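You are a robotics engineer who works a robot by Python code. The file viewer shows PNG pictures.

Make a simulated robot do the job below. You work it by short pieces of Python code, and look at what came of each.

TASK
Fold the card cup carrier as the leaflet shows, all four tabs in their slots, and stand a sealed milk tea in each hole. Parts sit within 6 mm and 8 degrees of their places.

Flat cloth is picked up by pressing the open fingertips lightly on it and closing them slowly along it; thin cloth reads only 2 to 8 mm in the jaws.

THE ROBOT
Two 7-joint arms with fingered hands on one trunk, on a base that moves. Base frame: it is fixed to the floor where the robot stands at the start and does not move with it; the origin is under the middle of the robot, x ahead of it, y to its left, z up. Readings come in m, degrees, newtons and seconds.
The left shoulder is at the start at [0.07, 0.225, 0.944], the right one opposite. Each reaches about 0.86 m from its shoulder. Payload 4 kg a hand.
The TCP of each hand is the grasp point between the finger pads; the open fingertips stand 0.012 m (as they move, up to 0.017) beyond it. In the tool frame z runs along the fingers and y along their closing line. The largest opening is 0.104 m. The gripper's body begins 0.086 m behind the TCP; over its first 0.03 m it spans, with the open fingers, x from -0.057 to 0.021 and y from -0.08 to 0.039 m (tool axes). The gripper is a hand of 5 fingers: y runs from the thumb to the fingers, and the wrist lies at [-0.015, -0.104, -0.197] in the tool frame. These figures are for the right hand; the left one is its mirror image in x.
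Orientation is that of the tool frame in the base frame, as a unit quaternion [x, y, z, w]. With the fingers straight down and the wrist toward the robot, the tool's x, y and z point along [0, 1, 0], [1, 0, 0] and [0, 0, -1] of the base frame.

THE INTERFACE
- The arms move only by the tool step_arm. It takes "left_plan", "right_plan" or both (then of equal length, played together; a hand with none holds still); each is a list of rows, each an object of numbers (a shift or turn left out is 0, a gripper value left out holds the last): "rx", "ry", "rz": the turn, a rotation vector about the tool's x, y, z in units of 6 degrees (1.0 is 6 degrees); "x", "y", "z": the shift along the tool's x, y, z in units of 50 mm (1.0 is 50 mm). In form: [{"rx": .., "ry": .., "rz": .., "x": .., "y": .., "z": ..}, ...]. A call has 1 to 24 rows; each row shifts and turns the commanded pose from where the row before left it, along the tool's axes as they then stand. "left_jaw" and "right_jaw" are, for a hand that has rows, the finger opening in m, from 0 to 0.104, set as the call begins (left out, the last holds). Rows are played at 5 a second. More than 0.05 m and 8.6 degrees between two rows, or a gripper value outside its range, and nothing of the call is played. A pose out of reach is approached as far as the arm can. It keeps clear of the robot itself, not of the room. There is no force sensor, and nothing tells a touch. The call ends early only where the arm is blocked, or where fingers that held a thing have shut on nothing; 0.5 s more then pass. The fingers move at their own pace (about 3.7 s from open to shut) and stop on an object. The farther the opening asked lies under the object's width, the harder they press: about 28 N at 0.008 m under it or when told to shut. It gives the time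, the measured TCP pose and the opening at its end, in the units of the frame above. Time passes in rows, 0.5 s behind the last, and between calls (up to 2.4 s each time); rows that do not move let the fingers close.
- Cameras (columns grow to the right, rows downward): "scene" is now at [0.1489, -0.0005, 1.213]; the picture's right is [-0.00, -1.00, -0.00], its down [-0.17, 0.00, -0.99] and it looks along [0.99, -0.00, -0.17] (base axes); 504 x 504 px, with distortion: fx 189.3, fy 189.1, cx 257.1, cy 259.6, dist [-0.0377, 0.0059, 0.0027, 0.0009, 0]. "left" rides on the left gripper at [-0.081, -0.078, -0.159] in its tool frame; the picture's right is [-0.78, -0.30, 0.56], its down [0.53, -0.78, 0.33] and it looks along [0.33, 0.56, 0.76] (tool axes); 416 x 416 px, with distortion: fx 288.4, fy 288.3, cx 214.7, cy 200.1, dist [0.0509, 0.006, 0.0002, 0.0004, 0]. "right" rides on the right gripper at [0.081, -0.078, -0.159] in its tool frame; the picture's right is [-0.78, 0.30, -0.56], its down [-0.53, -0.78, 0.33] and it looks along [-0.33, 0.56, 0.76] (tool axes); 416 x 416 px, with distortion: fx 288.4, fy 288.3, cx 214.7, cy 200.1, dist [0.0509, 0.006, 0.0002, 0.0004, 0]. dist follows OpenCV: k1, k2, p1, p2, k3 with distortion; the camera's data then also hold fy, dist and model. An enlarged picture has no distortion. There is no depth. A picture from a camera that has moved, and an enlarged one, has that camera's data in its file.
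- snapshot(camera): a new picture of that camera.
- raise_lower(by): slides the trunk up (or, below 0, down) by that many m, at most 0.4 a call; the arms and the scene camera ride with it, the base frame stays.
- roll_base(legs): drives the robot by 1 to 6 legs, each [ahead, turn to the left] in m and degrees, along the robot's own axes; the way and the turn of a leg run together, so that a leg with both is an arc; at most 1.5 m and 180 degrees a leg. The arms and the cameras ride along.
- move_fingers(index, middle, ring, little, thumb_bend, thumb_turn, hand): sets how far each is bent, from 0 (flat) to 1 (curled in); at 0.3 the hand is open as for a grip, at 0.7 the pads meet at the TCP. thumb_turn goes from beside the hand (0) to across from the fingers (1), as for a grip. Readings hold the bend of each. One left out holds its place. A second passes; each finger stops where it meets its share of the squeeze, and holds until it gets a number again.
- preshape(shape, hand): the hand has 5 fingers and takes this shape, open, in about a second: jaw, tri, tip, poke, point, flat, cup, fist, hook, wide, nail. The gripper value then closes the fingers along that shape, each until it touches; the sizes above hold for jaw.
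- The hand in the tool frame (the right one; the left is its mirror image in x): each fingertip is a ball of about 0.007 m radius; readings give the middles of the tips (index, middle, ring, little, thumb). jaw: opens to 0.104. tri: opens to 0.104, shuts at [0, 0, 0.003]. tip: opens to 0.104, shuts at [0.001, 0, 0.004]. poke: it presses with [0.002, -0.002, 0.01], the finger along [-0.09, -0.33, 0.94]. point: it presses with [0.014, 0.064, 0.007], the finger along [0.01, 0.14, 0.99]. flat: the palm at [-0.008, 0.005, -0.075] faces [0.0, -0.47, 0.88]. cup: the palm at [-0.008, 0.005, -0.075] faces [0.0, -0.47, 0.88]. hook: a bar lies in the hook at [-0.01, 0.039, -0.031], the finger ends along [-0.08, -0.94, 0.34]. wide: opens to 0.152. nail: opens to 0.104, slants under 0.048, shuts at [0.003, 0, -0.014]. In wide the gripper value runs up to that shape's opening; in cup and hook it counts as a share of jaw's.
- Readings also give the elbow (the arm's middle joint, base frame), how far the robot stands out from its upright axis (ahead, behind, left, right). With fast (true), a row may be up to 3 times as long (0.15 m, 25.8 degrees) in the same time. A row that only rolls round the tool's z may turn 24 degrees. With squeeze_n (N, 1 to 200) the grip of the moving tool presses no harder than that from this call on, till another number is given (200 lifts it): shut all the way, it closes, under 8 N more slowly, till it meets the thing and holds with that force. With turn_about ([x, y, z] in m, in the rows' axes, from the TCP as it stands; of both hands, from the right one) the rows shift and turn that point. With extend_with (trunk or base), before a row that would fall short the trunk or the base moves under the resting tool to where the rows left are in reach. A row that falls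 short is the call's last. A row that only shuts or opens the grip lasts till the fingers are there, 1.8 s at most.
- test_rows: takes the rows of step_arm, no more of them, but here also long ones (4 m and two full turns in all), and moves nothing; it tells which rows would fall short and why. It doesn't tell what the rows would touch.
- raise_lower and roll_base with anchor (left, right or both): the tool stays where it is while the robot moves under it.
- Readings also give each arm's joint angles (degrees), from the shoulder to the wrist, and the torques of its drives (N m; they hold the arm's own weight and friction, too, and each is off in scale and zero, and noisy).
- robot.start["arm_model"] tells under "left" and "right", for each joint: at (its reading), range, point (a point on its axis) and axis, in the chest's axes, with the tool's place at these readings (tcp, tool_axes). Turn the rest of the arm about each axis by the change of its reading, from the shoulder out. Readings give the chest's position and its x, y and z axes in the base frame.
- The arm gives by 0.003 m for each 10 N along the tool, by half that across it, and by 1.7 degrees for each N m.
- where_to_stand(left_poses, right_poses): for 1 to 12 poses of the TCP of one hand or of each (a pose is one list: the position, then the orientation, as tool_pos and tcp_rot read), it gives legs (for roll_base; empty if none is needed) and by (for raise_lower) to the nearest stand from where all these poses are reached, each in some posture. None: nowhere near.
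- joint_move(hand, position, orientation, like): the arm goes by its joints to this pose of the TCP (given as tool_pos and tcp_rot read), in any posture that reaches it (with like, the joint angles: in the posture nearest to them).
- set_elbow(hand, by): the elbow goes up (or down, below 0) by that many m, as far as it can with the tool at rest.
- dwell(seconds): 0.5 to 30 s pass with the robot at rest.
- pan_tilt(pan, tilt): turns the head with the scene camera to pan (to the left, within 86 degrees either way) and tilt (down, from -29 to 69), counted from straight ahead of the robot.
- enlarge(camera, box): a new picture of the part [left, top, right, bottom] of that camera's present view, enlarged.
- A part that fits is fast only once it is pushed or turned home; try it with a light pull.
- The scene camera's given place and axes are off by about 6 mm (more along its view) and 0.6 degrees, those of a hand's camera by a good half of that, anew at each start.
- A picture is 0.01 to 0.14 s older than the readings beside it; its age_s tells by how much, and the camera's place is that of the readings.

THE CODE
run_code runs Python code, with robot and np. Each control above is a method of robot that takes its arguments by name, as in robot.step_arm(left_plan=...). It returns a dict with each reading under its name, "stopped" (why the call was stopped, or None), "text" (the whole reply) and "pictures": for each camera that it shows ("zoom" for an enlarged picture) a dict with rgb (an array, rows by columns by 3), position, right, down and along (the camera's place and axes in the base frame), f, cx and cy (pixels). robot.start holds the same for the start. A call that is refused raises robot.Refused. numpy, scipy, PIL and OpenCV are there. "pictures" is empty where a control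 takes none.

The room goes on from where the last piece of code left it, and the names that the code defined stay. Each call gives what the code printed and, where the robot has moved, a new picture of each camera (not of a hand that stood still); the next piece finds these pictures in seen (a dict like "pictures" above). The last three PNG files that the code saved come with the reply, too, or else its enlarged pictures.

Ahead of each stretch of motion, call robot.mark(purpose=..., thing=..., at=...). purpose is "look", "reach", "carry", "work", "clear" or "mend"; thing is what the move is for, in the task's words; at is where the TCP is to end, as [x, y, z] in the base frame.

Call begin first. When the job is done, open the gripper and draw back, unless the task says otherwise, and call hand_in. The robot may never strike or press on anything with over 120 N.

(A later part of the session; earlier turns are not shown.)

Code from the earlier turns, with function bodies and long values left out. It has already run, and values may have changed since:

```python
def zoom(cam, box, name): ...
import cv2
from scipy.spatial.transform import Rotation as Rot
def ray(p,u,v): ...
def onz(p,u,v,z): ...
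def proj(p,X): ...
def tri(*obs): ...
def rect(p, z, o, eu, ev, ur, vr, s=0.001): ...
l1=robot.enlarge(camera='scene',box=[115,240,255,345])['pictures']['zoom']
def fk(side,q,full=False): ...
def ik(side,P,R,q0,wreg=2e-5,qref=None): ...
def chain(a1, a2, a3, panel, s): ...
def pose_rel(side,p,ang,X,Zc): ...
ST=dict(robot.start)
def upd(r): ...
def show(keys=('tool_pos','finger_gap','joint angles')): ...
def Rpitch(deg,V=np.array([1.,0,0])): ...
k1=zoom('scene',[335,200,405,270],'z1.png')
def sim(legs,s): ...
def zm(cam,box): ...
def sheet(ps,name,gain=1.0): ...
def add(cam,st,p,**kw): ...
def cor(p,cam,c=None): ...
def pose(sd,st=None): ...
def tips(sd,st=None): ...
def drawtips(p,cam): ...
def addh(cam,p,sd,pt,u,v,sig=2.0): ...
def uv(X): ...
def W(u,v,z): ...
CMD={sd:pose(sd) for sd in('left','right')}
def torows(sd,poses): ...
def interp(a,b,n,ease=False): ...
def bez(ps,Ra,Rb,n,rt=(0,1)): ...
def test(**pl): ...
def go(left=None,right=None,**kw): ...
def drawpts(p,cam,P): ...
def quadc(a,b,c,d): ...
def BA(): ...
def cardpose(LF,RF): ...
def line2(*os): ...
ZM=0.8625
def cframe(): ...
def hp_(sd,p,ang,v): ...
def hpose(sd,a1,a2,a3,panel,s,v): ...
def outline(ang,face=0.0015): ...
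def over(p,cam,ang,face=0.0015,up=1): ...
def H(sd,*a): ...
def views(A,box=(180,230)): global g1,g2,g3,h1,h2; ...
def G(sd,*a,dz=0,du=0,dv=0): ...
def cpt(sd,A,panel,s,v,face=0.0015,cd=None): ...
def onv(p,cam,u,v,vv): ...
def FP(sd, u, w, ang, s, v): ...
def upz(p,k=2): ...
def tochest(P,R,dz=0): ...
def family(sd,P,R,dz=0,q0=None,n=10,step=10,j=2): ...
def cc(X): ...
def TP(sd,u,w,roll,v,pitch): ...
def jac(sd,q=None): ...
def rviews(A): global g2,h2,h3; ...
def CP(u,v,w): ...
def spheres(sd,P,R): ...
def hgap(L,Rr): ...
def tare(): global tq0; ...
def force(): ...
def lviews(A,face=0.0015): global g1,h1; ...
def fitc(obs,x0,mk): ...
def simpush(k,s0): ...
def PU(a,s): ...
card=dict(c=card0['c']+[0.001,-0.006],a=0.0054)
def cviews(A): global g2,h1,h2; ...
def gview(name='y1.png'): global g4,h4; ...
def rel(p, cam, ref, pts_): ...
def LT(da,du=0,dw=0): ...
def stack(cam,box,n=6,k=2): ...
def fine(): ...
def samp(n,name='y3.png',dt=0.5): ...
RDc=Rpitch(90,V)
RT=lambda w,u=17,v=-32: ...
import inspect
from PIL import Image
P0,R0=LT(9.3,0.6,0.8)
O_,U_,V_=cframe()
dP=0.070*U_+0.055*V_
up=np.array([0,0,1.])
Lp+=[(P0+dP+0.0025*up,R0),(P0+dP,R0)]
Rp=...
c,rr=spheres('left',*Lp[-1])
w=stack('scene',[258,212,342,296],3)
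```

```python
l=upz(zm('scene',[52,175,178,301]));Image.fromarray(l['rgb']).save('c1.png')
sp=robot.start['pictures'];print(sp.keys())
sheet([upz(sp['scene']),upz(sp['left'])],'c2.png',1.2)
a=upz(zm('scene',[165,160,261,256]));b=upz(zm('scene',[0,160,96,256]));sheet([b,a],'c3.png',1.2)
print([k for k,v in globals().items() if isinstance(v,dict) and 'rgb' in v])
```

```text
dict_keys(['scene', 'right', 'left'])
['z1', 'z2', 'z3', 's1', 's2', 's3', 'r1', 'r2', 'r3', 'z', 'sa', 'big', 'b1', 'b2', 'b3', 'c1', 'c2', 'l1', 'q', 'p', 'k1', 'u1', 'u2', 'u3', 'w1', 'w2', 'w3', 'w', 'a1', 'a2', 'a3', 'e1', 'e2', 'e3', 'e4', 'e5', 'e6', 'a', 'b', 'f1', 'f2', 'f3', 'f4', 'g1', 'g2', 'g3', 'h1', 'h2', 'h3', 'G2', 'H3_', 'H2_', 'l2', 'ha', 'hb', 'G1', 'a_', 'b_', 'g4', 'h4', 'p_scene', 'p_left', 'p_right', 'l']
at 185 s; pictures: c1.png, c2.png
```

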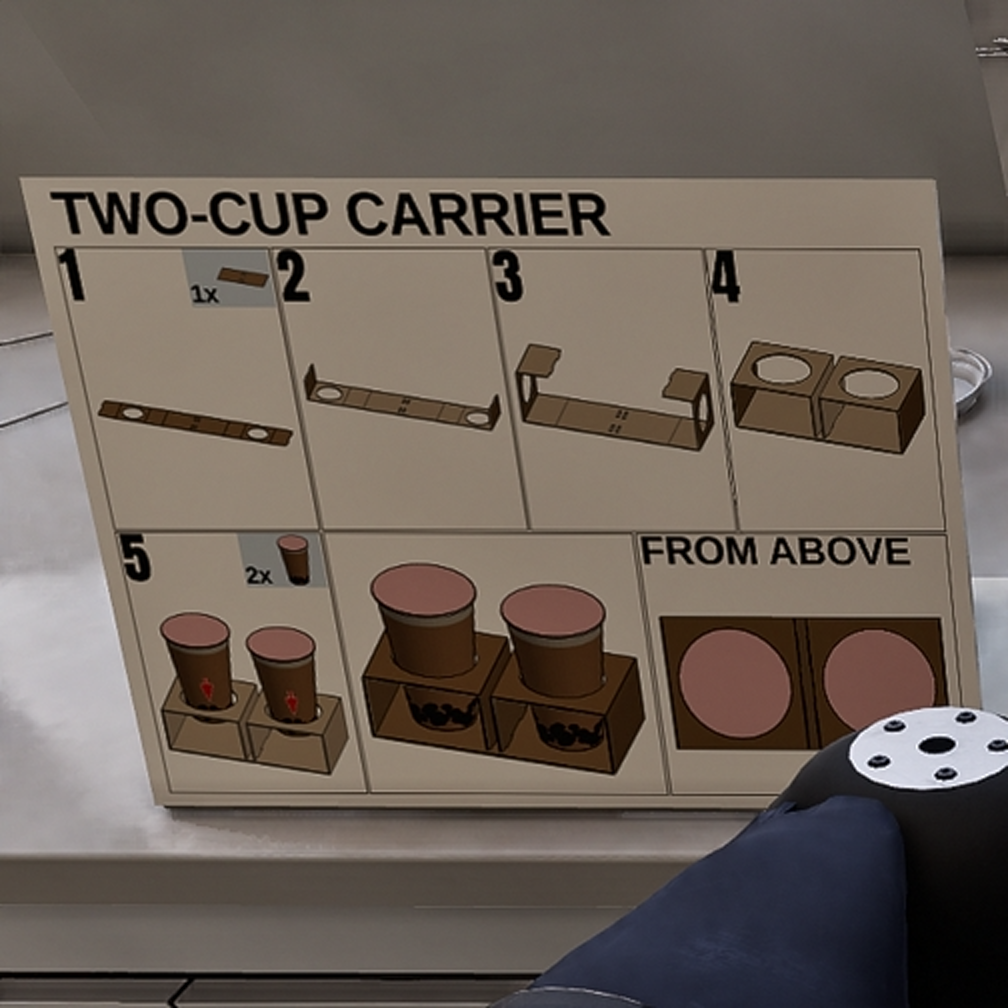

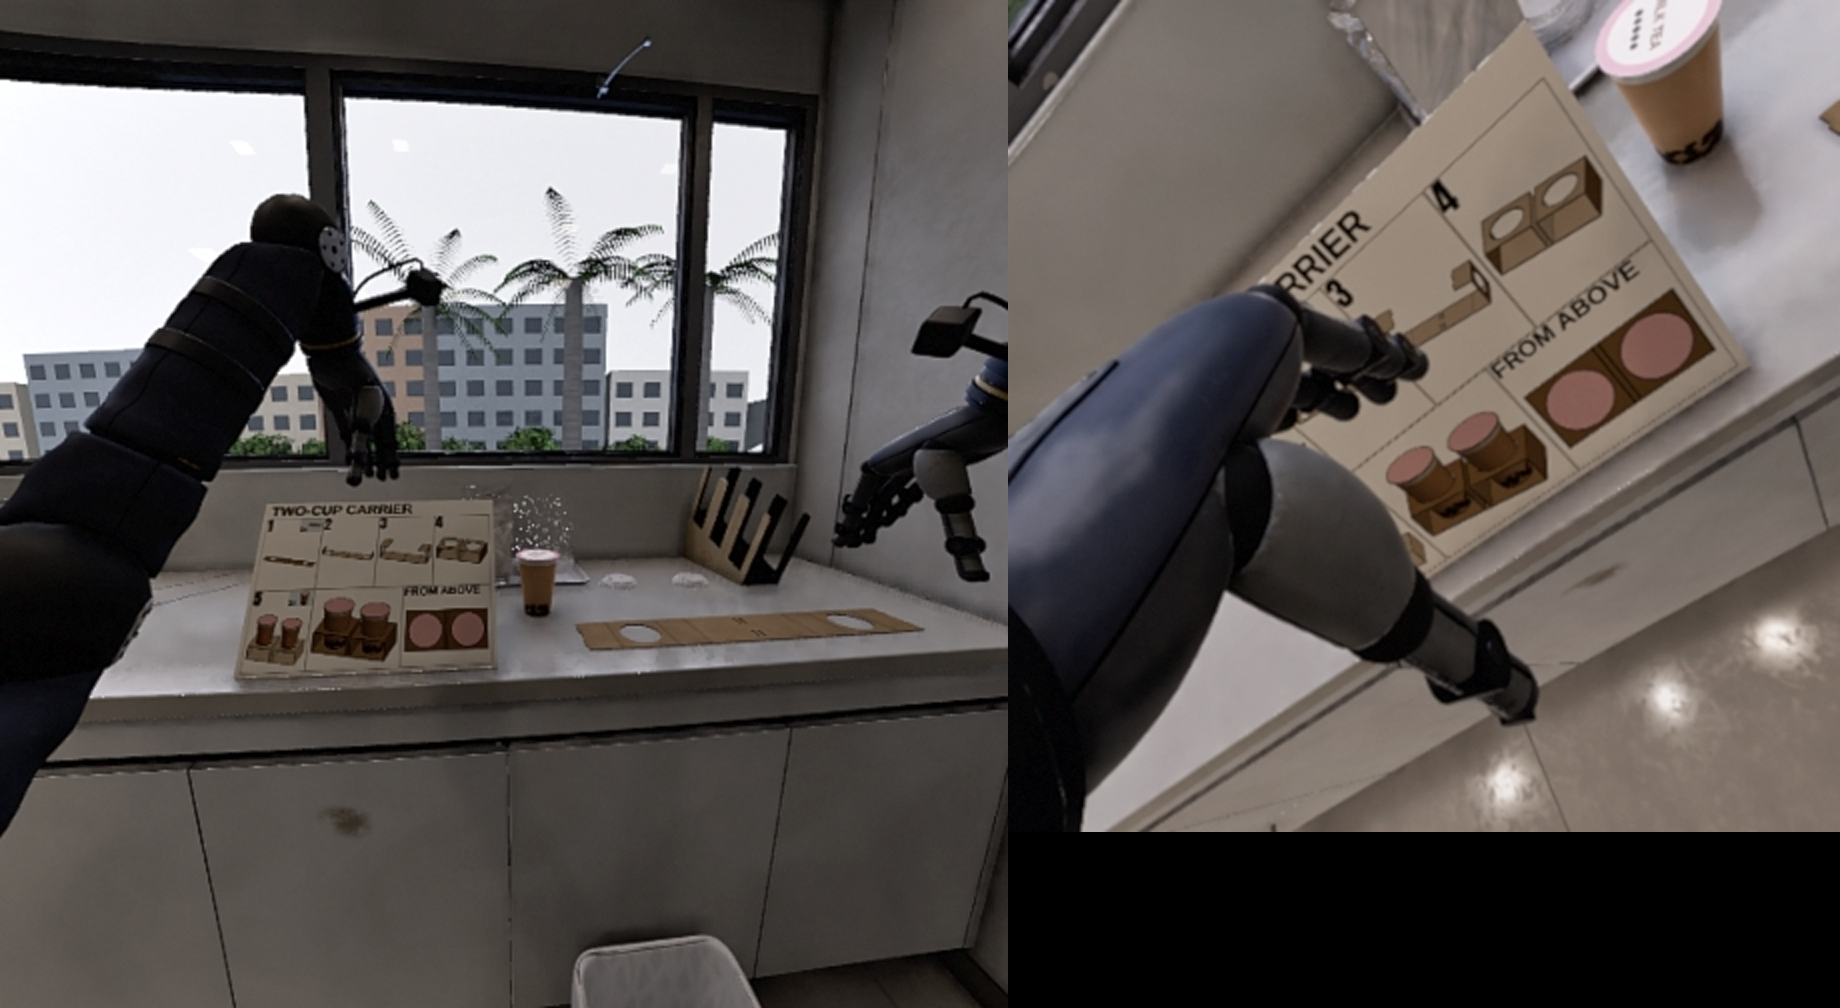

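```python
X=np.array([[0.903,0.53,1.0]]);hit=[]
for k,v in list(globals().items()):
    if isinstance(v,dict) and 'rgb' in v and 'position' in v:
        if (X[0]-v['position'])@v['along']>0.05:
            px=proj(v,X)[0];n=v['rgb'].shape[0]
            if 0<=px[0]<v['rgb'].shape[1] and 0<=px[1]<n: print(k,np.round(v['position'],3),px.round(),n,round(v['f']));hit.append(k)
sheet([dict(rgb=cv2.resize(np.clip(globals()[k]['rgb'],0,255).astype(np.uint8),(600,600))) for k in hit[:3]],'cup2_a.png',1.2)
if len(hit)>3: sheet([dict(rgb=cv2.resize(np.clip(globals()[k]['rgb'],0,255).astype(np.uint8),(600,600))) for k in hit[3:6]],'cup2_b.png',1.2)
if len(hit)>6: sheet([dict(rgb=cv2.resize(np.clip(globals()[k]['rgb'],0,255).astype(np.uint8),(600,600))) for k in hit[6:9]],'cup2_c.png',1.2)
```

```text
z3 [ 0.149 -0.     1.213] [245. 236.] 504 320
big [ 0.149 -0.     1.213] [ 43. 207.] 504 223
l1 [ 0.149 -0.     1.213] [ 56. 208.] 504 663
k1 [0.098 0.083 1.317] [192. 241.] 504 1301
b [ 0.268 -0.32   1.389] [778. 613.] 1008 1752
p_scene [ 0.267 -0.32   1.388] [ 74. 218.] 504 189
l [ 0.268 -0.32   1.389] [186. 352.] 1008 1403
at 185 s; pictures: cup2_a.png, cup2_b.png, cup2_c.png
```

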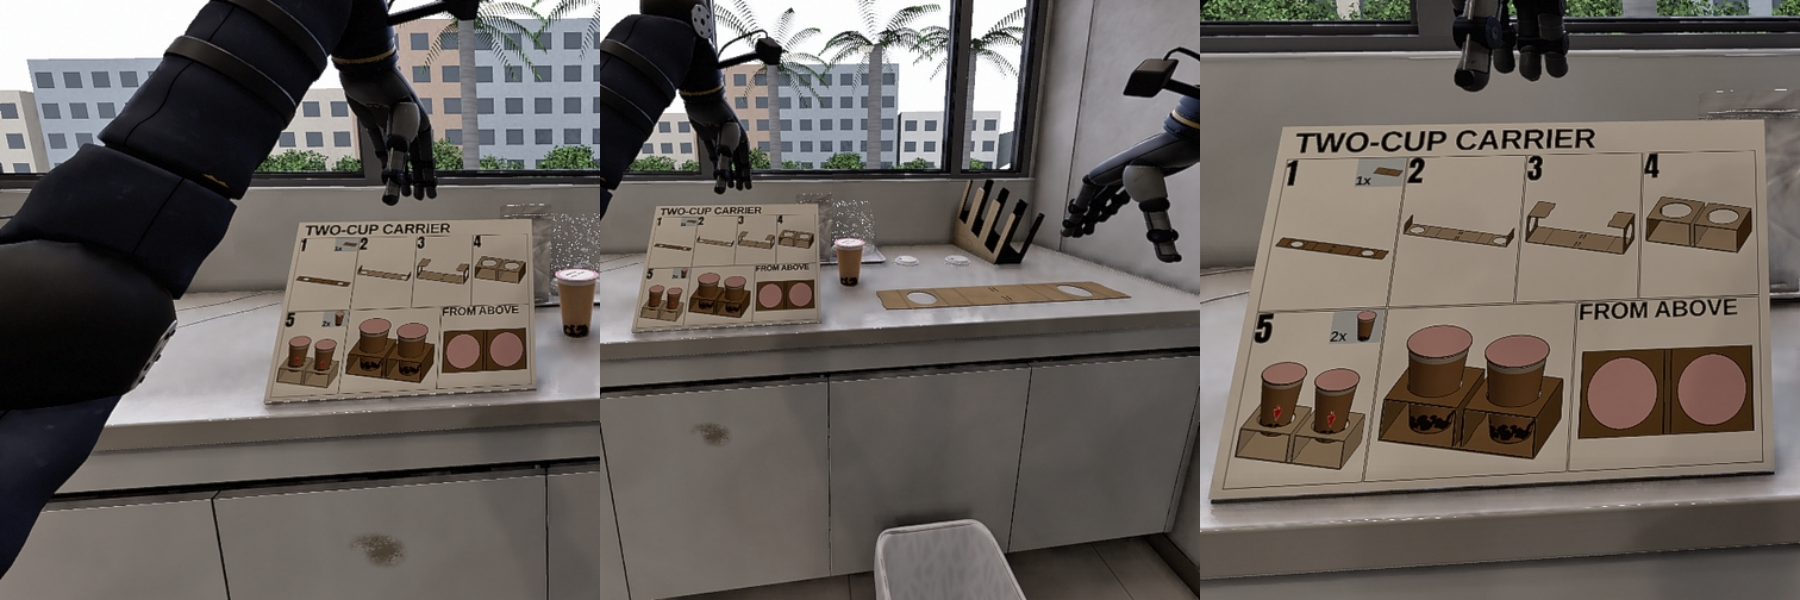

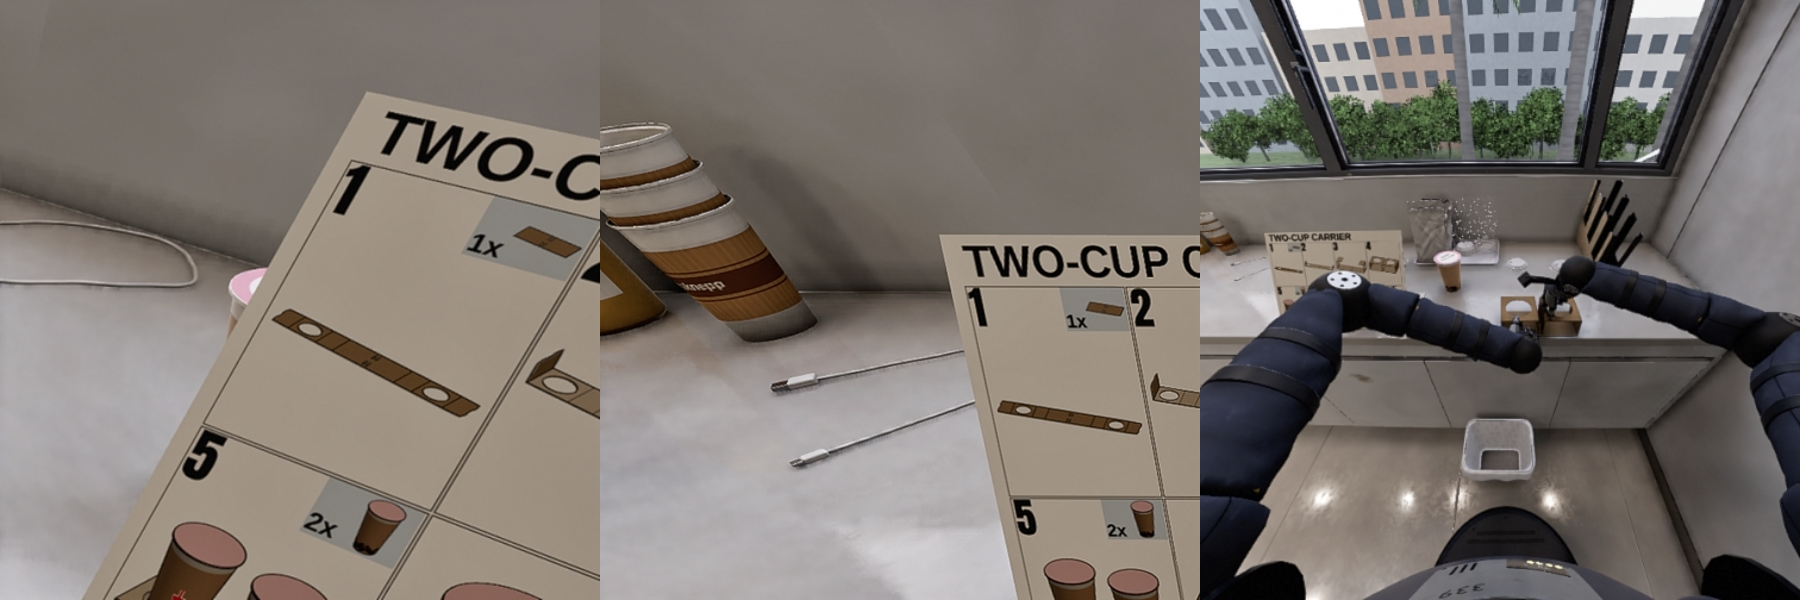

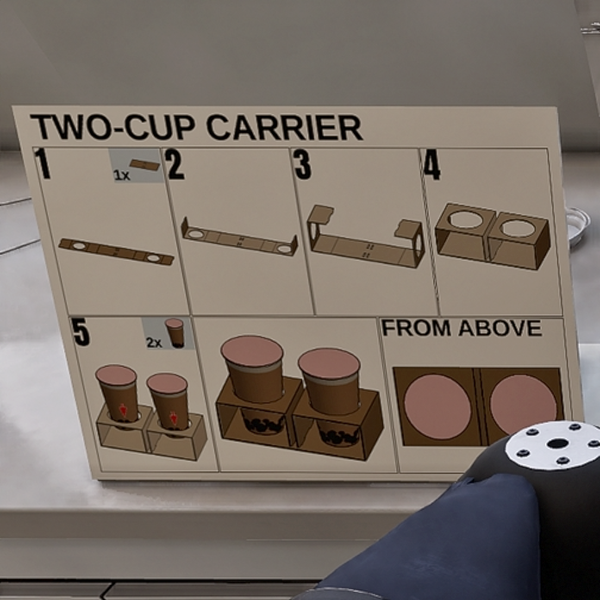

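```python
def tri2(obs):
    A=np.zeros((3,3));b=np.zeros(3);L=[]
    for p,cam,px in obs:
        o,d=ray(cor(p,cam),*px);d=d/np.linalg.norm(d);M=np.eye(3)-np.outer(d,d);A+=M;b+=M@o;L.append((M,o))
    X=np.linalg.solve(A,b);return X,[round(float(np.linalg.norm(M@(X-o))*1000),1) for M,o in L]
TL=tri2([(l,'scene',(20,178)),(l1,'scene',(69.7,106.7)),(k1,'scene',(307.4,78))]);print(TL)
TR=tri2([(l,'scene',(935,181)),(l1,'scene',(473,101.6)),(sp['left'],'left',(258,11))]);print(TR)
BL=tri2([(l,'scene',(157,805)),(l1,'scene',(8.4,420))]);print(BL)
for px in [(192,241),(200,229),(222,225),(205,254)]: print(onz(cor(k1,'scene'),*px,0.998))
q=cor(w,'scene')
cs={k:onz(q,*px,ZM+0.0645) for k,px in dict(Lfl=(177,569),Lfr=(534,567),Lbl=(154,351),Lbr=(472,349),Rfl=(574,567),Rfr=(932,562),Rbl=(510,348),Rbr=(828,346)).items()}
for k,v in cs.items(): print(k,uv(v),v)
HL=np.mean([cs[k] for k in cs if k[0]=='L'],0);HR=np.mean([cs[k] for k in cs if k[0]=='R'],0);print(HL,HR,np.linalg.norm(HL-HR))
cu=stack('scene',[184,203,234,253],3);cu['rgb']=np.clip(cu['rgb'],0,255);sheet([cu,a],'cup1_a.png',1.2)
```

```text
(array([0.8414, 0.449 , 1.125 ]), [1.0, 1.4, 1.6])
(array([0.8721, 0.0296, 1.1241]), [0.4, 0.5, 0.2])
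(array([0.689 , 0.4316, 0.8675]), [0.4, 0.4])
[0.9021 0.5185 0.998 ]
[0.9262 0.5288 0.998 ]
[0.9454 0.5259 0.998 ]
[0.8889 0.5009 0.998 ]
Lfl [-0.1551 -0.0676  0.927 ] [ 0.781  -0.3408  0.927 ]
Lfr [-0.0462 -0.0659  0.927 ] [ 0.7906 -0.4493  0.927 ]
Lbl [-0.1566  0.0447  0.927 ] [ 0.8928 -0.3311  0.927 ]
Lbr [-0.0478  0.0466  0.927 ] [ 0.9027 -0.4395  0.927 ]
Rfl [-0.034  -0.0659  0.927 ] [ 0.7915 -0.4614  0.927 ]
Rfr [ 0.0758 -0.0628  0.927 ] [ 0.8026 -0.5707  0.927 ]
Rbl [-0.0347  0.0472  0.927 ] [ 0.9043 -0.4525  0.927 ]
Rbr [0.0745 0.0491 0.927 ] [ 0.9142 -0.5613  0.927 ]
[ 0.8418 -0.3902  0.927 ] [ 0.8532 -0.5115  0.927 ] 0.12184779468132406
at 185 s; pictures: none, as the robot has not moved
```

```python
import os,time;print(os.getcwd(),os.path.getsize('cup1_a.png'))
sheet([cu],'cup1_b.png',1.2);sheet([a],'cup1_c.png',1.2);time.sleep(0.3)
```

```text
/workdir/runs/start0 1733312
at 185 s; pictures: cup1_b.png, cup1_c.png
```

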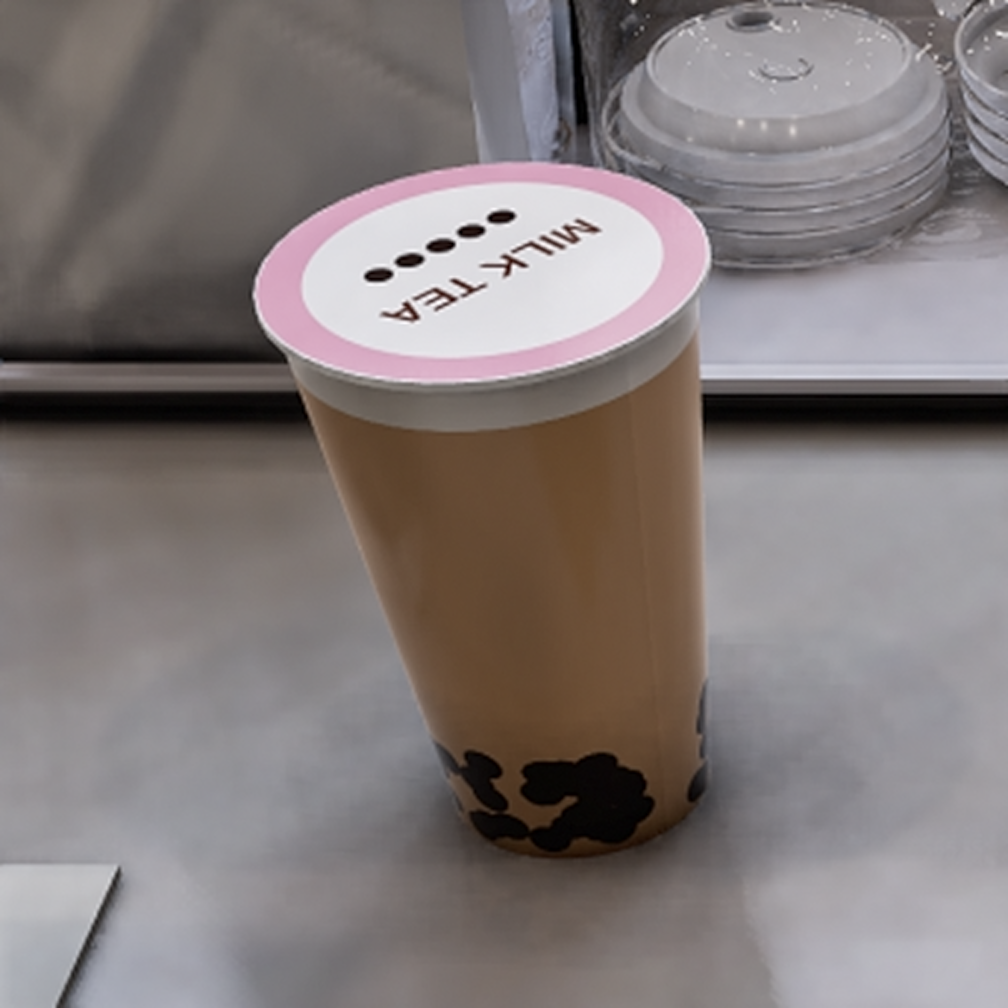

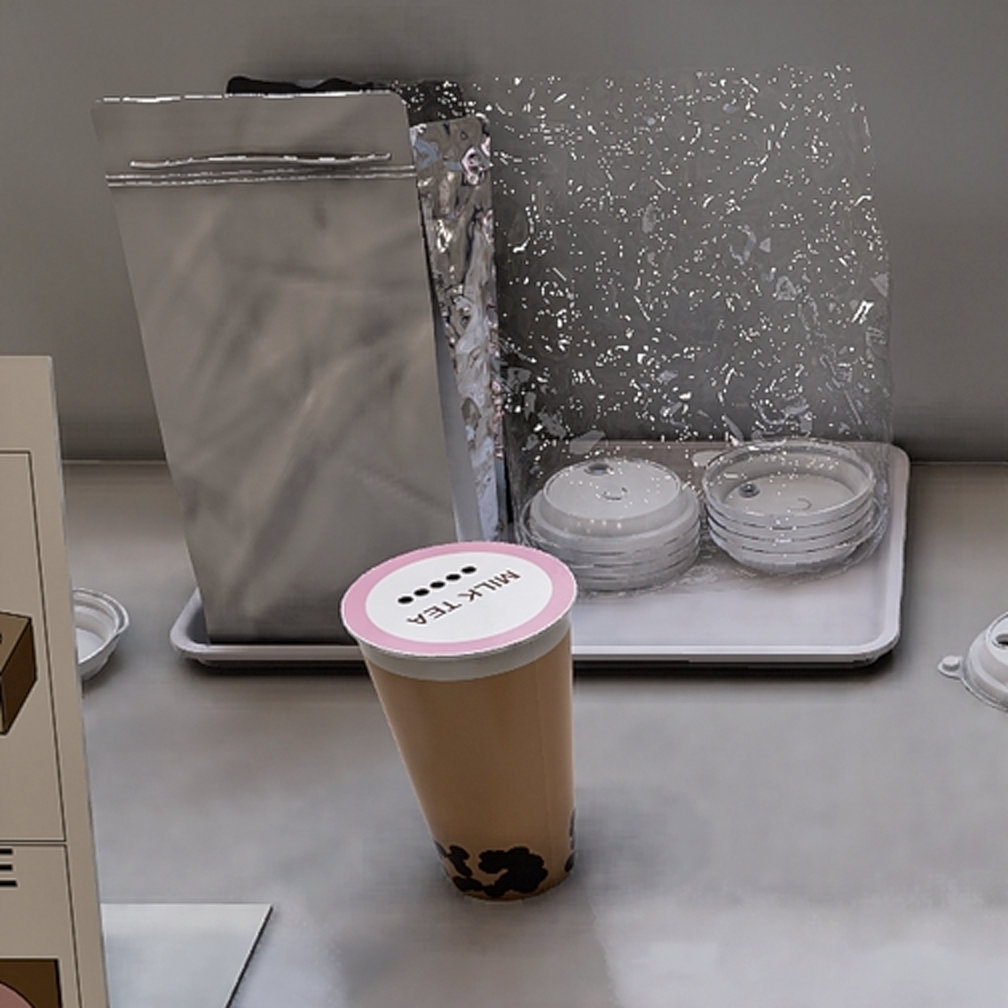

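```python
def circ(P):
    P=np.array(P)[:,:2];A=np.c_[2*P,np.ones(len(P))];s=np.linalg.lstsq(A,(P**2).sum(1),rcond=None)[0];r=np.sqrt(s[2]+s[:2]@s[:2]);return s[:2].round(4),round(r,4),(np.abs(np.linalg.norm(P-s[:2],axis=1)-r).max()*1000).round(1)
q=cor(cu,'scene')
top=[(253,295),(270,248),(340,198),(430,170),(535,160),(640,180),(700,218),(712,255),(690,298),(610,348),(520,374),(420,382),(330,368),(275,335)]
for z in (0.99,0.995,1.0,1.005): print(z,circ([onz(q,*p,z) for p in top]))
print(circ([onz(q,*p,0.861) for p in [(470,823),(510,850),(565,857),(630,848),(685,820),(707,790)]]))
print('foot',onz(q,120,865,0.863))
def Rz(a): return Rot.from_euler('z',a,degrees=True).as_matrix()
def Rd(yaw,pitch=90): return Rz(yaw)@Rpitch(pitch)
def ikw(sd,P,R,S,q0,j3=None):
    Rc=Rz(S[2]);c=np.array([S[0],S[1],S[3]]);Pc,Rcc=Rc.T@(P-c),Rc.T@R
    qq,e=ik(sd,Pc,Rcc,np.array(q0,float))
    pts=fk(sd,qq,True)[2]@Rc.T+c
    return qq,e,pts
LEAF=[np.array(x) for x in (TL[0],TR[0],BL[0])]
gl=np.array([LEAF[0]+s*(LEAF[1]-LEAF[0])+t*(LEAF[2]-LEAF[0]) for s in np.linspace(0,1,43) for t in np.linspace(0,1,30)])
def leafgap(sd,P,R,pts):
    c,rr=spheres(sd,P,R)
    fing=[P+R@np.array([x*(1 if sd=='right' else -1),y,z]) for x,y,z in[(0.006,0.075,-0.005),(-0.043,0.075,-0.02),(0,-0.075,-0.005),(0,-0.06,-0.05),(0.01,0.065,-0.05),(-0.045,0.06,-0.05)]]
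    arm=[pts[3]+(pts[5]-pts[3])*t for t in np.linspace(0,1,8)]+[pts[1]+(pts[3]-pts[1])*t for t in (0.5,0.75)]
    C=np.vstack([c,fing,arm]);r_=np.r_[rr,[0.012]*6,[0.05]*10]
    D=np.linalg.norm(C[:,None]-gl[None],axis=2).min(1)-r_;return int(D.min()*1000),int(D.argmin())
C1=np.array([0.957,-0.060,0.978]);C2=np.array([0.93,0.482,0.978]);qn=[90,40,-70,90,60,-85,50]
for cz in (1.17,1.27,1.37):
  for S in [(0.25,0.18,0,cz),(0.29,0.2,-10,cz)]:
    print('--',S)
    for nm,sd,P,ys,hd in(('c1','right',C1,(20,45),None),('c2','left',C2,(-45,-70),None),('HR','right',np.r_[HR[:2],0.981],(-35,-10),None),('HL','left',np.r_[HL[:2],0.981],(-55,-30),-58)):
        for y in ys:
            S2=S if hd is None else (S[0],S[1],hd,S[3])
            qq,e,pts=ikw(sd,P,Rd(y),S2,qn);print(nm,y,qq.round(0),round(e,4),'elbow',pts[3].round(2),leafgap(sd,P,Rd(y),pts))
```

```text
0.99 (array([ 0.9642, -0.06  ]), np.float64(0.0477), np.float64(0.7))
0.995 (array([ 0.9553, -0.0634]), np.float64(0.0471), np.float64(0.6))
1.0 (array([ 0.9464, -0.0668]), np.float64(0.0465), np.float64(0.6))
1.005 (array([ 0.9374, -0.0702]), np.float64(0.0458), np.float64(0.6))
(array([ 0.9559, -0.0641]), np.float64(0.0288), np.float64(0.3))
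foot [0.914  0.0321 0.863 ]
-- (0.25, 0.18, 0, 1.17)
c1 20 [ 78.  39. -68.  70.  71. -64.   9.] 0.0 elbow [ 0.59 -0.24  1.12] (27, 0)
c1 45 [ 76.  34. -57.  57.  84. -71. -29.] 0.0 elbow [ 0.6  -0.21  1.11] (75, 0)
c2 -45 [ 73.  42. -55.  62.  87. -73. -33.] 0.0 elbow [0.57 0.62 1.11] (28, 0)
c2 -70 [ 77.  32. -49.  40.  91. -88. -67.] 0.0 elbow [0.6  0.57 1.12] (66, 0)
HR -35 [ 80.  64. -67.  45.  68. -60.  16.] 0.0 elbow [ 0.48 -0.33  1.15] (397, 0)
HR -10 [ 80.  59. -55.  28.  80. -64. -27.] 0.0001 elbow [ 0.5  -0.32  1.15] (409, 24)
HL -55 [ 86.  15. -72.  35.  59. -62.  25.] 0.0 elbow [0.7  0.   1.15] (109, 15)
HL -30 [ 88.   8. -78.  28.  50. -69.  52.] 0.0 elbow [ 0.67 -0.03  1.16] (147, 15)
-- (0.29, 0.2, -10, 1.17)
c1 20 [ 79.  30. -69.  69.  71. -64.   7.] 0.0 elbow [ 0.58 -0.23  1.12] (27, 0)
c1 45 [ 77.  24. -58.  56.  83. -72. -31.] 0.0 elbow [ 0.6  -0.2   1.11] (75, 0)
c2 -45 [ 69.  68. -61.  86.  94. -64. -21.] 0.0 elbow [0.58 0.68 1.13] (28, 0)
c2 -70 [ 65.  59. -48.  72. 101. -82. -52.] 0.0 elbow [0.61 0.65 1.1 ] (66, 0)
HR -35 [ 82.  53. -66.  40.  66. -61.  12.] 0.0 elbow [ 0.49 -0.32  1.15] (397, 0)
HR -10 [ 85.  45. -54.  17.  78. -64. -34.] 0.0001 elbow [ 0.52 -0.29  1.16] (390, 24)
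HL -55 [ 86.  11. -74.  36.  57. -63.  30.] 0.0 elbow [0.73 0.01 1.15] (88, 15)
HL -30 [ 88.   3. -79.  26.  49. -71.  55.] 0.0001 elbow [ 0.69 -0.02  1.16] (133, 15)
-- (0.25, 0.18, 0, 1.27)
c1 20 [ 70.  38. -71.  67.  68. -53.   8.] 0.0 elbow [ 0.58 -0.23  1.18] (27, 0)
c1 45 [ 67.  32. -58.  53.  83. -62. -35.] 0.0 elbow [ 0.59 -0.21  1.17] (75, 0)
c2 -45 [ 64.  41. -55.  58.  87. -63. -39.] 0.0 elbow [0.56 0.61 1.17] (28, 0)
c2 -70 [ 69.  30. -48.  35.  90. -81. -75.] 0.0001 elbow [0.6  0.56 1.18] (66, 0)
HR -35 [ 68.  62. -67.  41.  71. -48.  17.] 0.0 elbow [ 0.48 -0.33  1.21] (397, 0)
HR -10 [ 69.  54. -49.  20.  84. -54. -35.] 0.0001 elbow [ 0.51 -0.3   1.21] (422, 0)
HL -55 [ 78.  12. -74.  30.  58. -51.  25.] 0.0 elbow [ 0.69 -0.    1.21] (147, 16)
HL -30 [ 80.   4. -79.  20.  48. -59.  53.] 0.0001 elbow [ 0.65 -0.04  1.22] (193, 16)
-- (0.29, 0.2, -10, 1.27)
c1 20 [ 71.  29. -72.  66.  68. -54.   6.] 0.0 elbow [ 0.57 -0.22  1.18] (27, 0)
c1 45 [ 68.  23. -60.  52.  82. -63. -37.] 0.0 elbow [ 0.59 -0.2   1.16] (75, 0)
c2 -45 [ 58.  67. -63.  84.  94. -52. -26.] 0.0 elbow [0.58 0.68 1.2 ] (28, 0)
c2 -70 [ 54.  57. -48.  70. 100. -72. -59.] 0.0 elbow [0.6  0.65 1.17] (66, 0)
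HR -35 [ 71.  50. -66.  36.  69. -49.  11.] 0.0 elbow [ 0.49 -0.31  1.21] (397, 0)
HR -10 [ 77.  40. -50.   8.  83. -54. -44.] 0.0031 elbow [ 0.54 -0.28  1.22] (402, 15)
HL -55 [ 78.   9. -76.  31.  55. -53.  31.] 0.0 elbow [0.72 0.   1.21] (127, 15)
HL -30 [ 80.  -2. -80.  16.  48. -60.  56.] 0.0001 elbow [ 0.67 -0.03  1.22] (183, 15)
-- (0.25, 0.18, 0, 1.37)
c1 20 [ 62.  33. -73.  57.  68. -42.   4.] 0.0 elbow [ 0.58 -0.21  1.24] (27, 0)
c1 45 [ 60.  26. -55.  41.  84. -54. -47.] 0.0 elbow [ 0.59 -0.17  1.23] (75, 0)
c2 -45 [ 56.  35. -53.  47.  87. -56. -50.] 0.0 elbow [0.56 0.58 1.22] (28, 0)
c2 -70 [ 69.  19. -54.   8.  98. -73. -94.] 0.003 elbow [0.62 0.5  1.27] (66, 0)
HR -35 [ 60.  50. -60.  21.  75. -38.   4.] 0.0001 elbow [ 0.52 -0.29  1.27] (397, 0)
HR -10 [ 62.  47. -42.   7.  90. -43. -48.] 0.0133 elbow [ 0.53 -0.28  1.27] (421, 16)
HL -55 [ 71.   2. -72.   7.  61. -36.  14.] 0.0079 elbow [ 0.64 -0.03  1.27] (212, 17)
HL -30 [ 72.  -2. -80.   7.  46. -44.  54.] 0.0142 elbow [ 0.62 -0.04  1.27] (236, 17)
-- (0.29, 0.2, -10, 1.37)
c1 20 [ 63.  24. -74.  56.  67. -43.   1.] 0.0 elbow [ 0.57 -0.2   1.24] (27, 0)
c1 45 [ 61.  17. -57.  39.  82. -55. -49.] 0.0 elbow [ 0.59 -0.16  1.23] (75, 0)
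c2 -45 [ 46.  60. -60.  75.  93. -44. -34.] 0.0 elbow [0.58 0.66 1.25] (28, 0)
c2 -70 [ 45.  51. -45.  60.  98. -66. -69.] 0.0 elbow [0.6  0.62 1.22] (66, 0)
HR -35 [ 67.  36. -57.   8.  74. -37.  -9.] 0.0023 elbow [ 0.54 -0.26  1.27] (397, 0)
HR -10 [ 66.  38. -49.   7.  91. -42. -49.] 0.0193 elbow [ 0.53 -0.27  1.27] (417, 16)
HL -55 [ 71.  -2. -71.   7.  56. -37.  20.] 0.0068 elbow [ 0.66 -0.02  1.27] (198, 17)
HL -30 [ 72.  -5. -83.   7.  46. -46.  59.] 0.0153 elbow [ 0.64 -0.03  1.27] (221, 17)
at 185 s; pictures: none, as the robot has not moved
```

```python
fb=upz(zm('scene',[175,330,335,490]));sheet([fb],'bin_a.png',1.8);time.sleep(0.3)
print(ST['robot x, y, heading'],ST['stands out'])
```

```text
[0.1316, -0.3283, 5.2] [0.668, 0.27, 0.308, 0.61]
at 185 s; pictures: bin_a.png
```

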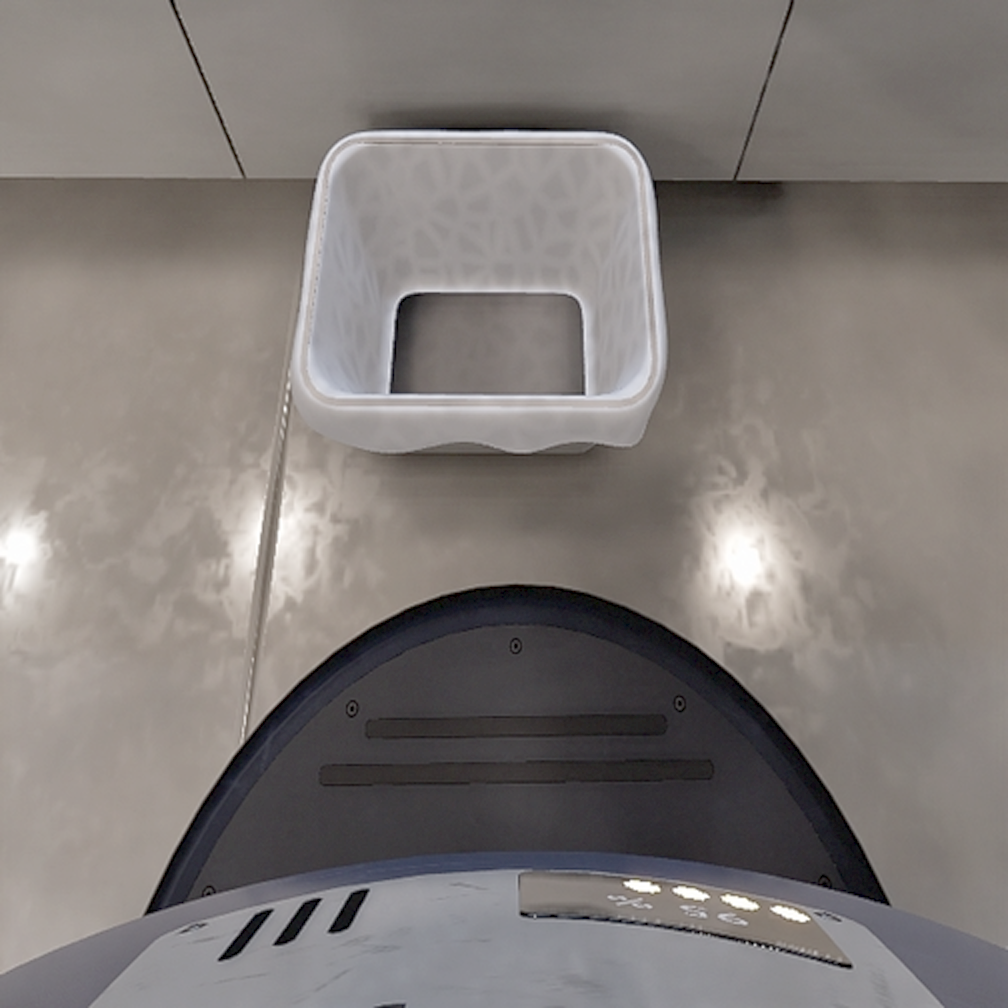

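```python
q=cor(fb,'scene')
for px in [(291,370),(303,400),(335,413),(668,360),(330,145)]: print(px,onz(q,*px,0.31))
for z in (0.15,0.22,0.3): print(z,circ([onz(q,*p,z) for p in[(147,912),(240,750),(350,640),(515,584),(680,637),(800,752),(887,900)]]))
# left way out
PL,RL=CMD['left'];back=-V_
L1=[(PL,RL)]*3+[(PL+back*d,RL) for d in (0.008,0.025)]
Pb=PL+back*0.05+0.003*up
qa=np.array(ST['left_joint angles']);qb,e=ik('left',*tochest(Pb,RL),qa);print(qb,e)
for Pc,yaw in (([0.44,0.26,0.04],-25),([0.44,0.30,0.04],-35),([0.47,0.24,0.05],-30)):
    qe,e=ik('left',np.array(Pc),Rd(yaw),np.array([80,55,-60,110,80,-85,20.]));print(qe.round(),e,fk('left',qe,True)[2][[3,5]].round(2))
print(tochest(np.array(ST['right_elbow']),np.eye(3))[0])
```

```text
(291, 370) [ 0.5033 -0.1225  0.31  ]
(303, 400) [ 0.4845 -0.1365  0.31  ]
(335, 413) [ 0.4782 -0.1633  0.31  ]
(668, 360) [ 0.534  -0.4233  0.31  ]
(330, 145) [ 0.6767 -0.1182  0.31  ]
0.15 (array([ 0.1227, -0.336 ]), np.float64(0.2859), np.float64(0.8))
0.22 (array([ 0.1308, -0.3353]), np.float64(0.2696), np.float64(0.8))
0.3 (array([ 0.1401, -0.3345]), np.float64(0.251), np.float64(0.7))
[ 74.7562  -4.5074 -99.3937  83.2597  21.287  -84.3566 -82.5839] 2.182190692012363e-06
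[ 96.  63. -48. 115.  95. -99.  28.] 2.8863860575669045e-06 [[0.23 0.51 0.03]
 [0.35 0.32 0.24]]
[ 92.  68. -45. 109. 102. -97.  10.] 3.6557225599451234e-06 [[0.2  0.53 0.02]
 [0.36 0.37 0.24]]
[ 97.  57. -50. 108.  94. -98.  23.] 2.988545355206931e-06 [[0.26 0.49 0.04]
 [0.39 0.31 0.25]]
[ 0.1745 -0.5393  0.0128]
at 185 s; pictures: none, as the robot has not moved
```

```python
def fromchest(P,R):
    Rc=np.array(ST['chest axes']).T;return Rc@P+np.array(ST['chest position']),Rc@R
def jpath(sd,qa,qb,A,B,n,ease=0.5):
    a=fromchest(*fk(sd,qa));b=fromchest(*fk(sd,qb));out=[]
    ra=Rot.from_matrix(A[1]@a[1].T).as_rotvec();rb=Rot.from_matrix(B[1]@b[1].T).as_rotvec()
    for t in np.arange(1,n+1)/n:
        s=(1-ease)*t+ease*(3*t*t-2*t**3);P,R=fromchest(*fk(sd,qa+(qb-qa)*s))
        out.append((P+(1-s)*(A[0]-a[0])+s*(B[0]-b[0]),Rot.from_rotvec((1-s)*ra+s*rb).as_matrix()@R))
    return out
TLp=(np.array([0.44,0.30,0.04]),Rd(-35));qe,e=ik('left',*TLp,np.array([80,55,-60,110,80,-85,20.]))
J=jpath('left',qb,qe,(Pb,RL),fromchest(*TLp),18)
Pe=J[-1][0]
B=bez([Pb,Pb+back*0.12+0.04*up,Pe+np.array([0.02,-0.25,-0.08]),Pe],RL,RL,18)
Lp=L1+[(Pb,RL)]+[(b[0],j[1]) for b,j in zip(B,J)]
TRp=fromchest(np.array([0.43,-0.25,0.04]),Rd(30))
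Rp=[CMD['right']]*6+interp(CMD['right'],TRp,18,True)
qq=qa.copy();prev=RL
for (P,R),r_ in zip(Lp,Rp):
    qq,e=ik('left',*tochest(P,R),qq);pts=np.array([fromchest(p,np.eye(3))[0] for p in fk('left',qq,True)[2]])
    c,rr=spheres('left',P,R)
    print(uv(P).round(3),round(np.degrees(Rot.from_matrix(prev.T@R).magnitude()),1),qq.round(),round(e,4),leafgap('left',P,R,pts),hgap((P,R),r_)[0],round((c[:,2]-rr).min()-0.861,3));prev=R
r=test(left=Lp,right=Rp)
```

```text
[-0.108 -0.062  0.925] 0.0 [ 75.  -6. -99.  72.  23. -76. -87.] 0.0 (286, 15) 149 0.01
[-0.108 -0.062  0.925] 0.0 [ 75.  -6. -99.  72.  23. -76. -87.] 0.0 (286, 15) 149 0.01
[-0.108 -0.062  0.925] 0.0 [ 75.  -6. -99.  72.  23. -76. -87.] 0.0 (286, 15) 149 0.01
[-0.108 -0.07   0.925] 0.0 [ 75.  -6. -99.  74.  22. -77. -86.] 0.0 (285, 15) 149 0.01
[-0.108 -0.087  0.925] 0.0 [ 75.  -5. -99.  78.  22. -80. -85.] 0.0 (283, 15) 150 0.01
[-0.108 -0.112  0.928] 0.0 [ 75.  -5. -99.  83.  21. -84. -83.] 0.0 (281, 15) 153 0.013
[-0.109 -0.129  0.934] 6.0 [ 74.  -5. -97.  85.  23. -89. -79.] 0.0 (282, 15) 143 0.022
[-0.113 -0.149  0.945] 7.5 [ 73.  -6. -93.  88.  25. -95. -74.] 0.0 (283, 15) 134 0.035
[-0.122 -0.17   0.96 ] 8.8 [  73.   -6.  -88.   91.   27. -101.  -68.] 0.0 (283, 15) 128 0.053
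[-0.136 -0.189  0.978] 9.9 [  72.   -5.  -83.   94.   29. -107.  -62.] 0.0 (281, 15) 118 0.076
[-0.155 -0.207  1.   ] 10.7 [  71.   -4.  -76.   98.   31. -113.  -55.] 0.0 (277, 15) 102 0.102
[-0.179 -0.222  1.022] 11.2 [  78.   -1.  -76.  103.   43. -114.  -40.] 0.0 (279, 15) 95 0.129
[-0.205 -0.235  1.045] 11.5 [  83.    4.  -74.  107.   53. -114.  -28.] 0.0 (282, 15) 102 0.158
[-0.234 -0.246  1.068] 11.5 [  86.   10.  -70.  110.   61. -114.  -18.] 0.0 (288, 15) 125 0.186
[-0.265 -0.255  1.091] 11.4 [  87.   16.  -65.  113.   67. -114.   -9.] 0.0 (296, 15) 160 0.214
[-0.297 -0.262  1.112] 11.0 [  88.   22.  -60.  116.   72. -114.   -2.] 0.0 (308, 15) 203 0.24
[-0.33  -0.268  1.132] 10.4 [  87.   28.  -53.  118.   77. -114.    3.] 0.0 (320, 15) 251 0.263
[-0.363 -0.272  1.15 ] 9.6 [  87.   34.  -47.  118.   81. -114.    7.] 0.0 (298, 10) 283 0.284
[-0.395 -0.275  1.166] 8.8 [  85.   40.  -42.  118.   84. -113.    9.] 0.0 (280, 10) 313 0.303
[-0.425 -0.277  1.18 ] 7.8 [  84.   45.  -37.  117.   88. -112.   11.] 0.0 (266, 10) 344 0.318
[-0.453 -0.279  1.191] 6.8 [  83.   50.  -33.  115.   90. -111.   12.] 0.0 (258, 10) 374 0.331
[-0.478 -0.279  1.201] 5.8 [  81.   54.  -30.  113.   92. -109.   12.] 0.0 (254, 10) 402 0.342
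[-0.5   -0.28   1.209] 4.7 [  80.   58.  -27.  111.   94. -109.   12.] 0.0 (253, 10) 427 0.35
[-0.517 -0.28   1.214] 3.6 [  79.   60.  -25.  109.   95. -108.   12.] 0.0 (254, 10) 447 0.355
every row is in reach
left fingertips at the last pose, as now bent (base frame): [[0.543, -0.005, 1.21], [0.552, 0.011, 1.21], [0.551, 0.03, 1.279], [0.555, 0.041, 1.284], [0.535, 0.01, 1.211]]
right fingertips at the last pose, as now bent (base frame): [[0.588, -0.531, 1.21], [0.599, -0.546, 1.21], [0.591, -0.571, 1.27], [0.597, -0.581, 1.276], [0.57, -0.555, 1.212]]
at 185 s; pictures: scene
```

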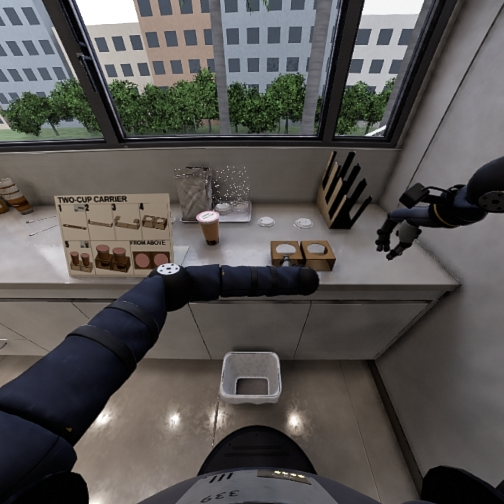

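```python
Lp=L1+[(Pb,RL)]+[(0.35*b[0]+0.65*j[0],j[1]) for b,j in zip(B,J)]
qq=qa.copy();prev=RL
for (P,R),r_ in zip(Lp,Rp):
    qq,e=ik('left',*tochest(P,R),qq);pts=np.array([fromchest(p,np.eye(3))[0] for p in fk('left',qq,True)[2]])
    c,rr=spheres('left',P,R)
    print(uv(P).round(3),qq.round(),leafgap('left',P,R,pts),hgap((P,R),r_)[0],round((c[:,2]-rr).min()-0.861,3),round(max(uv(x)[1]+y for x,y in zip(c,rr)),3));prev=R
r=robot.test_rows(left_plan=torows('left',Lp),right_plan=torows('right',Rp));print(r['text'][:100])
```

```text
[-0.108 -0.062  0.925] [ 75.  -6. -99.  72.  23. -76. -87.] (286, 15) 149 0.01 -0.064
[-0.108 -0.062  0.925] [ 75.  -6. -99.  72.  23. -76. -87.] (286, 15) 149 0.01 -0.064
[-0.108 -0.062  0.925] [ 75.  -6. -99.  72.  23. -76. -87.] (286, 15) 149 0.01 -0.064
[-0.108 -0.07   0.925] [ 75.  -6. -99.  74.  22. -77. -86.] (285, 15) 149 0.01 -0.072
[-0.108 -0.087  0.925] [ 75.  -5. -99.  78.  22. -80. -85.] (283, 15) 150 0.01 -0.089
[-0.108 -0.112  0.928] [ 75.  -5. -99.  83.  21. -84. -83.] (281, 15) 153 0.013 -0.114
[-0.122 -0.113  0.931] [ 74.  -3. -97.  84.  23. -87. -80.] (277, 15) 152 0.019 -0.115
[-0.142 -0.115  0.937] [ 74.  -1. -93.  86.  25. -89. -76.] (273, 15) 153 0.027 -0.116
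[-0.165 -0.118  0.945] [ 74.   1. -89.  89.  27. -92. -72.] (268, 15) 157 0.039 -0.117
[-0.191 -0.122  0.957] [ 73.   4. -84.  91.  30. -96. -67.] (263, 15) 167 0.054 -0.118
[-0.22  -0.128  0.97 ] [ 72.   7. -78.  94.  33. -99. -62.] (260, 15) 175 0.072 -0.119
[-0.25  -0.134  0.987] [  72.   11.  -72.   97.   37. -103.  -56.] (243, 11) 186 0.094 -0.121
[-0.281 -0.142  1.005] [  71.   14.  -65.  100.   40. -106.  -49.] (221, 11) 204 0.118 -0.123
[-0.311 -0.151  1.026] [  70.   18.  -58.  102.   44. -109.  -43.] (208, 11) 230 0.144 -0.126
[-0.34  -0.162  1.048] [  70.   21.  -51.  105.   48. -112.  -36.] (205, 11) 261 0.171 -0.13
[-0.368 -0.173  1.071] [  70.   25.  -45.  106.   54. -114.  -29.] (213, 11) 296 0.199 -0.136
[-0.394 -0.186  1.094] [  72.   30.  -41.  108.   61. -114.  -21.] (213, 8) 328 0.226 -0.144
[-0.419 -0.2    1.117] [  73.   35.  -37.  109.   67. -114.  -14.] (203, 10) 345 0.252 -0.154
[-0.441 -0.215  1.139] [  74.   39.  -33.  109.   73. -114.   -8.] (200, 10) 363 0.276 -0.165
[-0.462 -0.23   1.16 ] [  75.   43.  -29.  109.   78. -114.   -2.] (204, 10) 382 0.298 -0.177
[-0.48  -0.244  1.177] [  75.   47.  -25.  109.   82. -114.    3.] (215, 10) 402 0.317 -0.19
[-0.495 -0.258  1.193] [  75.   50.  -22.  109.   86. -114.    6.] (228, 10) 419 0.333 -0.203
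[-0.507 -0.27   1.205] [  75.   52.  -19.  109.   89. -114.   10.] (242, 10) 435 0.346 -0.214
[-0.517 -0.28   1.214] [  75.   54.  -17.  109.   91. -114.   12.] (254, 10) 447 0.355 -0.224
every row is in reach
left fingertips at the last pose, as now bent (base frame): [[0.543, -0.005, 1
at 185 s; pictures: scene
```

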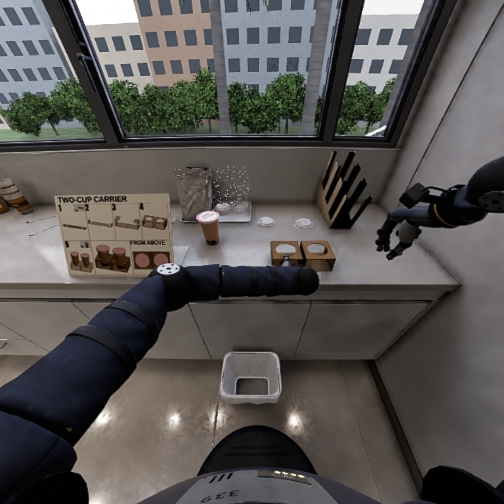

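```python
robot.mark(purpose='clear',thing='card cup carrier',at=Lp[-1][0].tolist())
r=go(left=Lp,right=Rp,left_jaw=0.03,right_jaw=0.104,fast=True)
print(ST['left_elbow'],ST['right_elbow'],ST['stands out'])
w=stack('scene',[258,212,342,296],3);w['rgb']=np.clip(w['rgb'],0,255)
sheet([w],'car_a.png',1.5)
a=stack('scene',[288,252,312,276],6)
sheet([dict(rgb=np.clip(255*(np.clip(a['rgb'],0,255)/160)**(1/1.5),0,255))],'car_b.png');time.sleep(0.3)
for k,v in list(globals().items()):
    if isinstance(v,dict) and 'rgb' in v and 'position' in v and abs(np.degrees(np.arctan2(v['along'][1],v['along'][0])))>45: print(k,np.round(v['position'],2),round(np.degrees(np.arctan2(v['along'][1],v['along'][0]))),round(v['f']))
```

```text
left at [-0.5191 -0.2803  1.2134] err mm [-2.  -0.2 -1. ] deg [-0.   0.3 -0. ] gap 0.0296 q [85.0, 65.2, -34.9, 109.1, 98.8, -101.7, 10.9] tq [9.43, 0.64, 6.14, -0.11, -0.21, 0.55, 0.13]
right at [ 0.0369 -0.2806  1.2149] err mm [4.  1.9 0.5] deg [0.3 0.3 0. ] gap 0.0968 q [104.3, 66.2, -58.4, 114.7, 101.3, -93.2, 23.8] tq [9.9, -2.03, 5.31, -2.27, -0.23, 0.67, -0.03]
t 191.9 chest [0.1306, -0.3324, 1.1741] ["left joints allow a turn about the tool's z of: [110.0, -160.0]", "right joints allow a turn about the tool's z of: [160.0, -130.0]"]
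[0.3057, 0.2066, 1.1751] [0.3837, -0.8339, 1.2221] [0.507, 0.27, 0.598, 0.596]
k1 [0.1  0.08 1.32] 60 1301
u1 [-0.01 -0.41  1.3 ] -91 1034
u2 [-0.01 -0.41  1.3 ] -91 353
u3 [-0.01 -0.41  1.3 ] -91 661
w1 [-0.01 -0.41  1.3 ] -91 625
w2 [-0.01 -0.41  1.3 ] -91 660
w3 [-0.01 -0.41  1.3 ] -91 872
h2 [ 0.6  -0.61  0.82] 46 1005
at 193 s; pictures: scene, right, left, car_a.png, car_b.png
```

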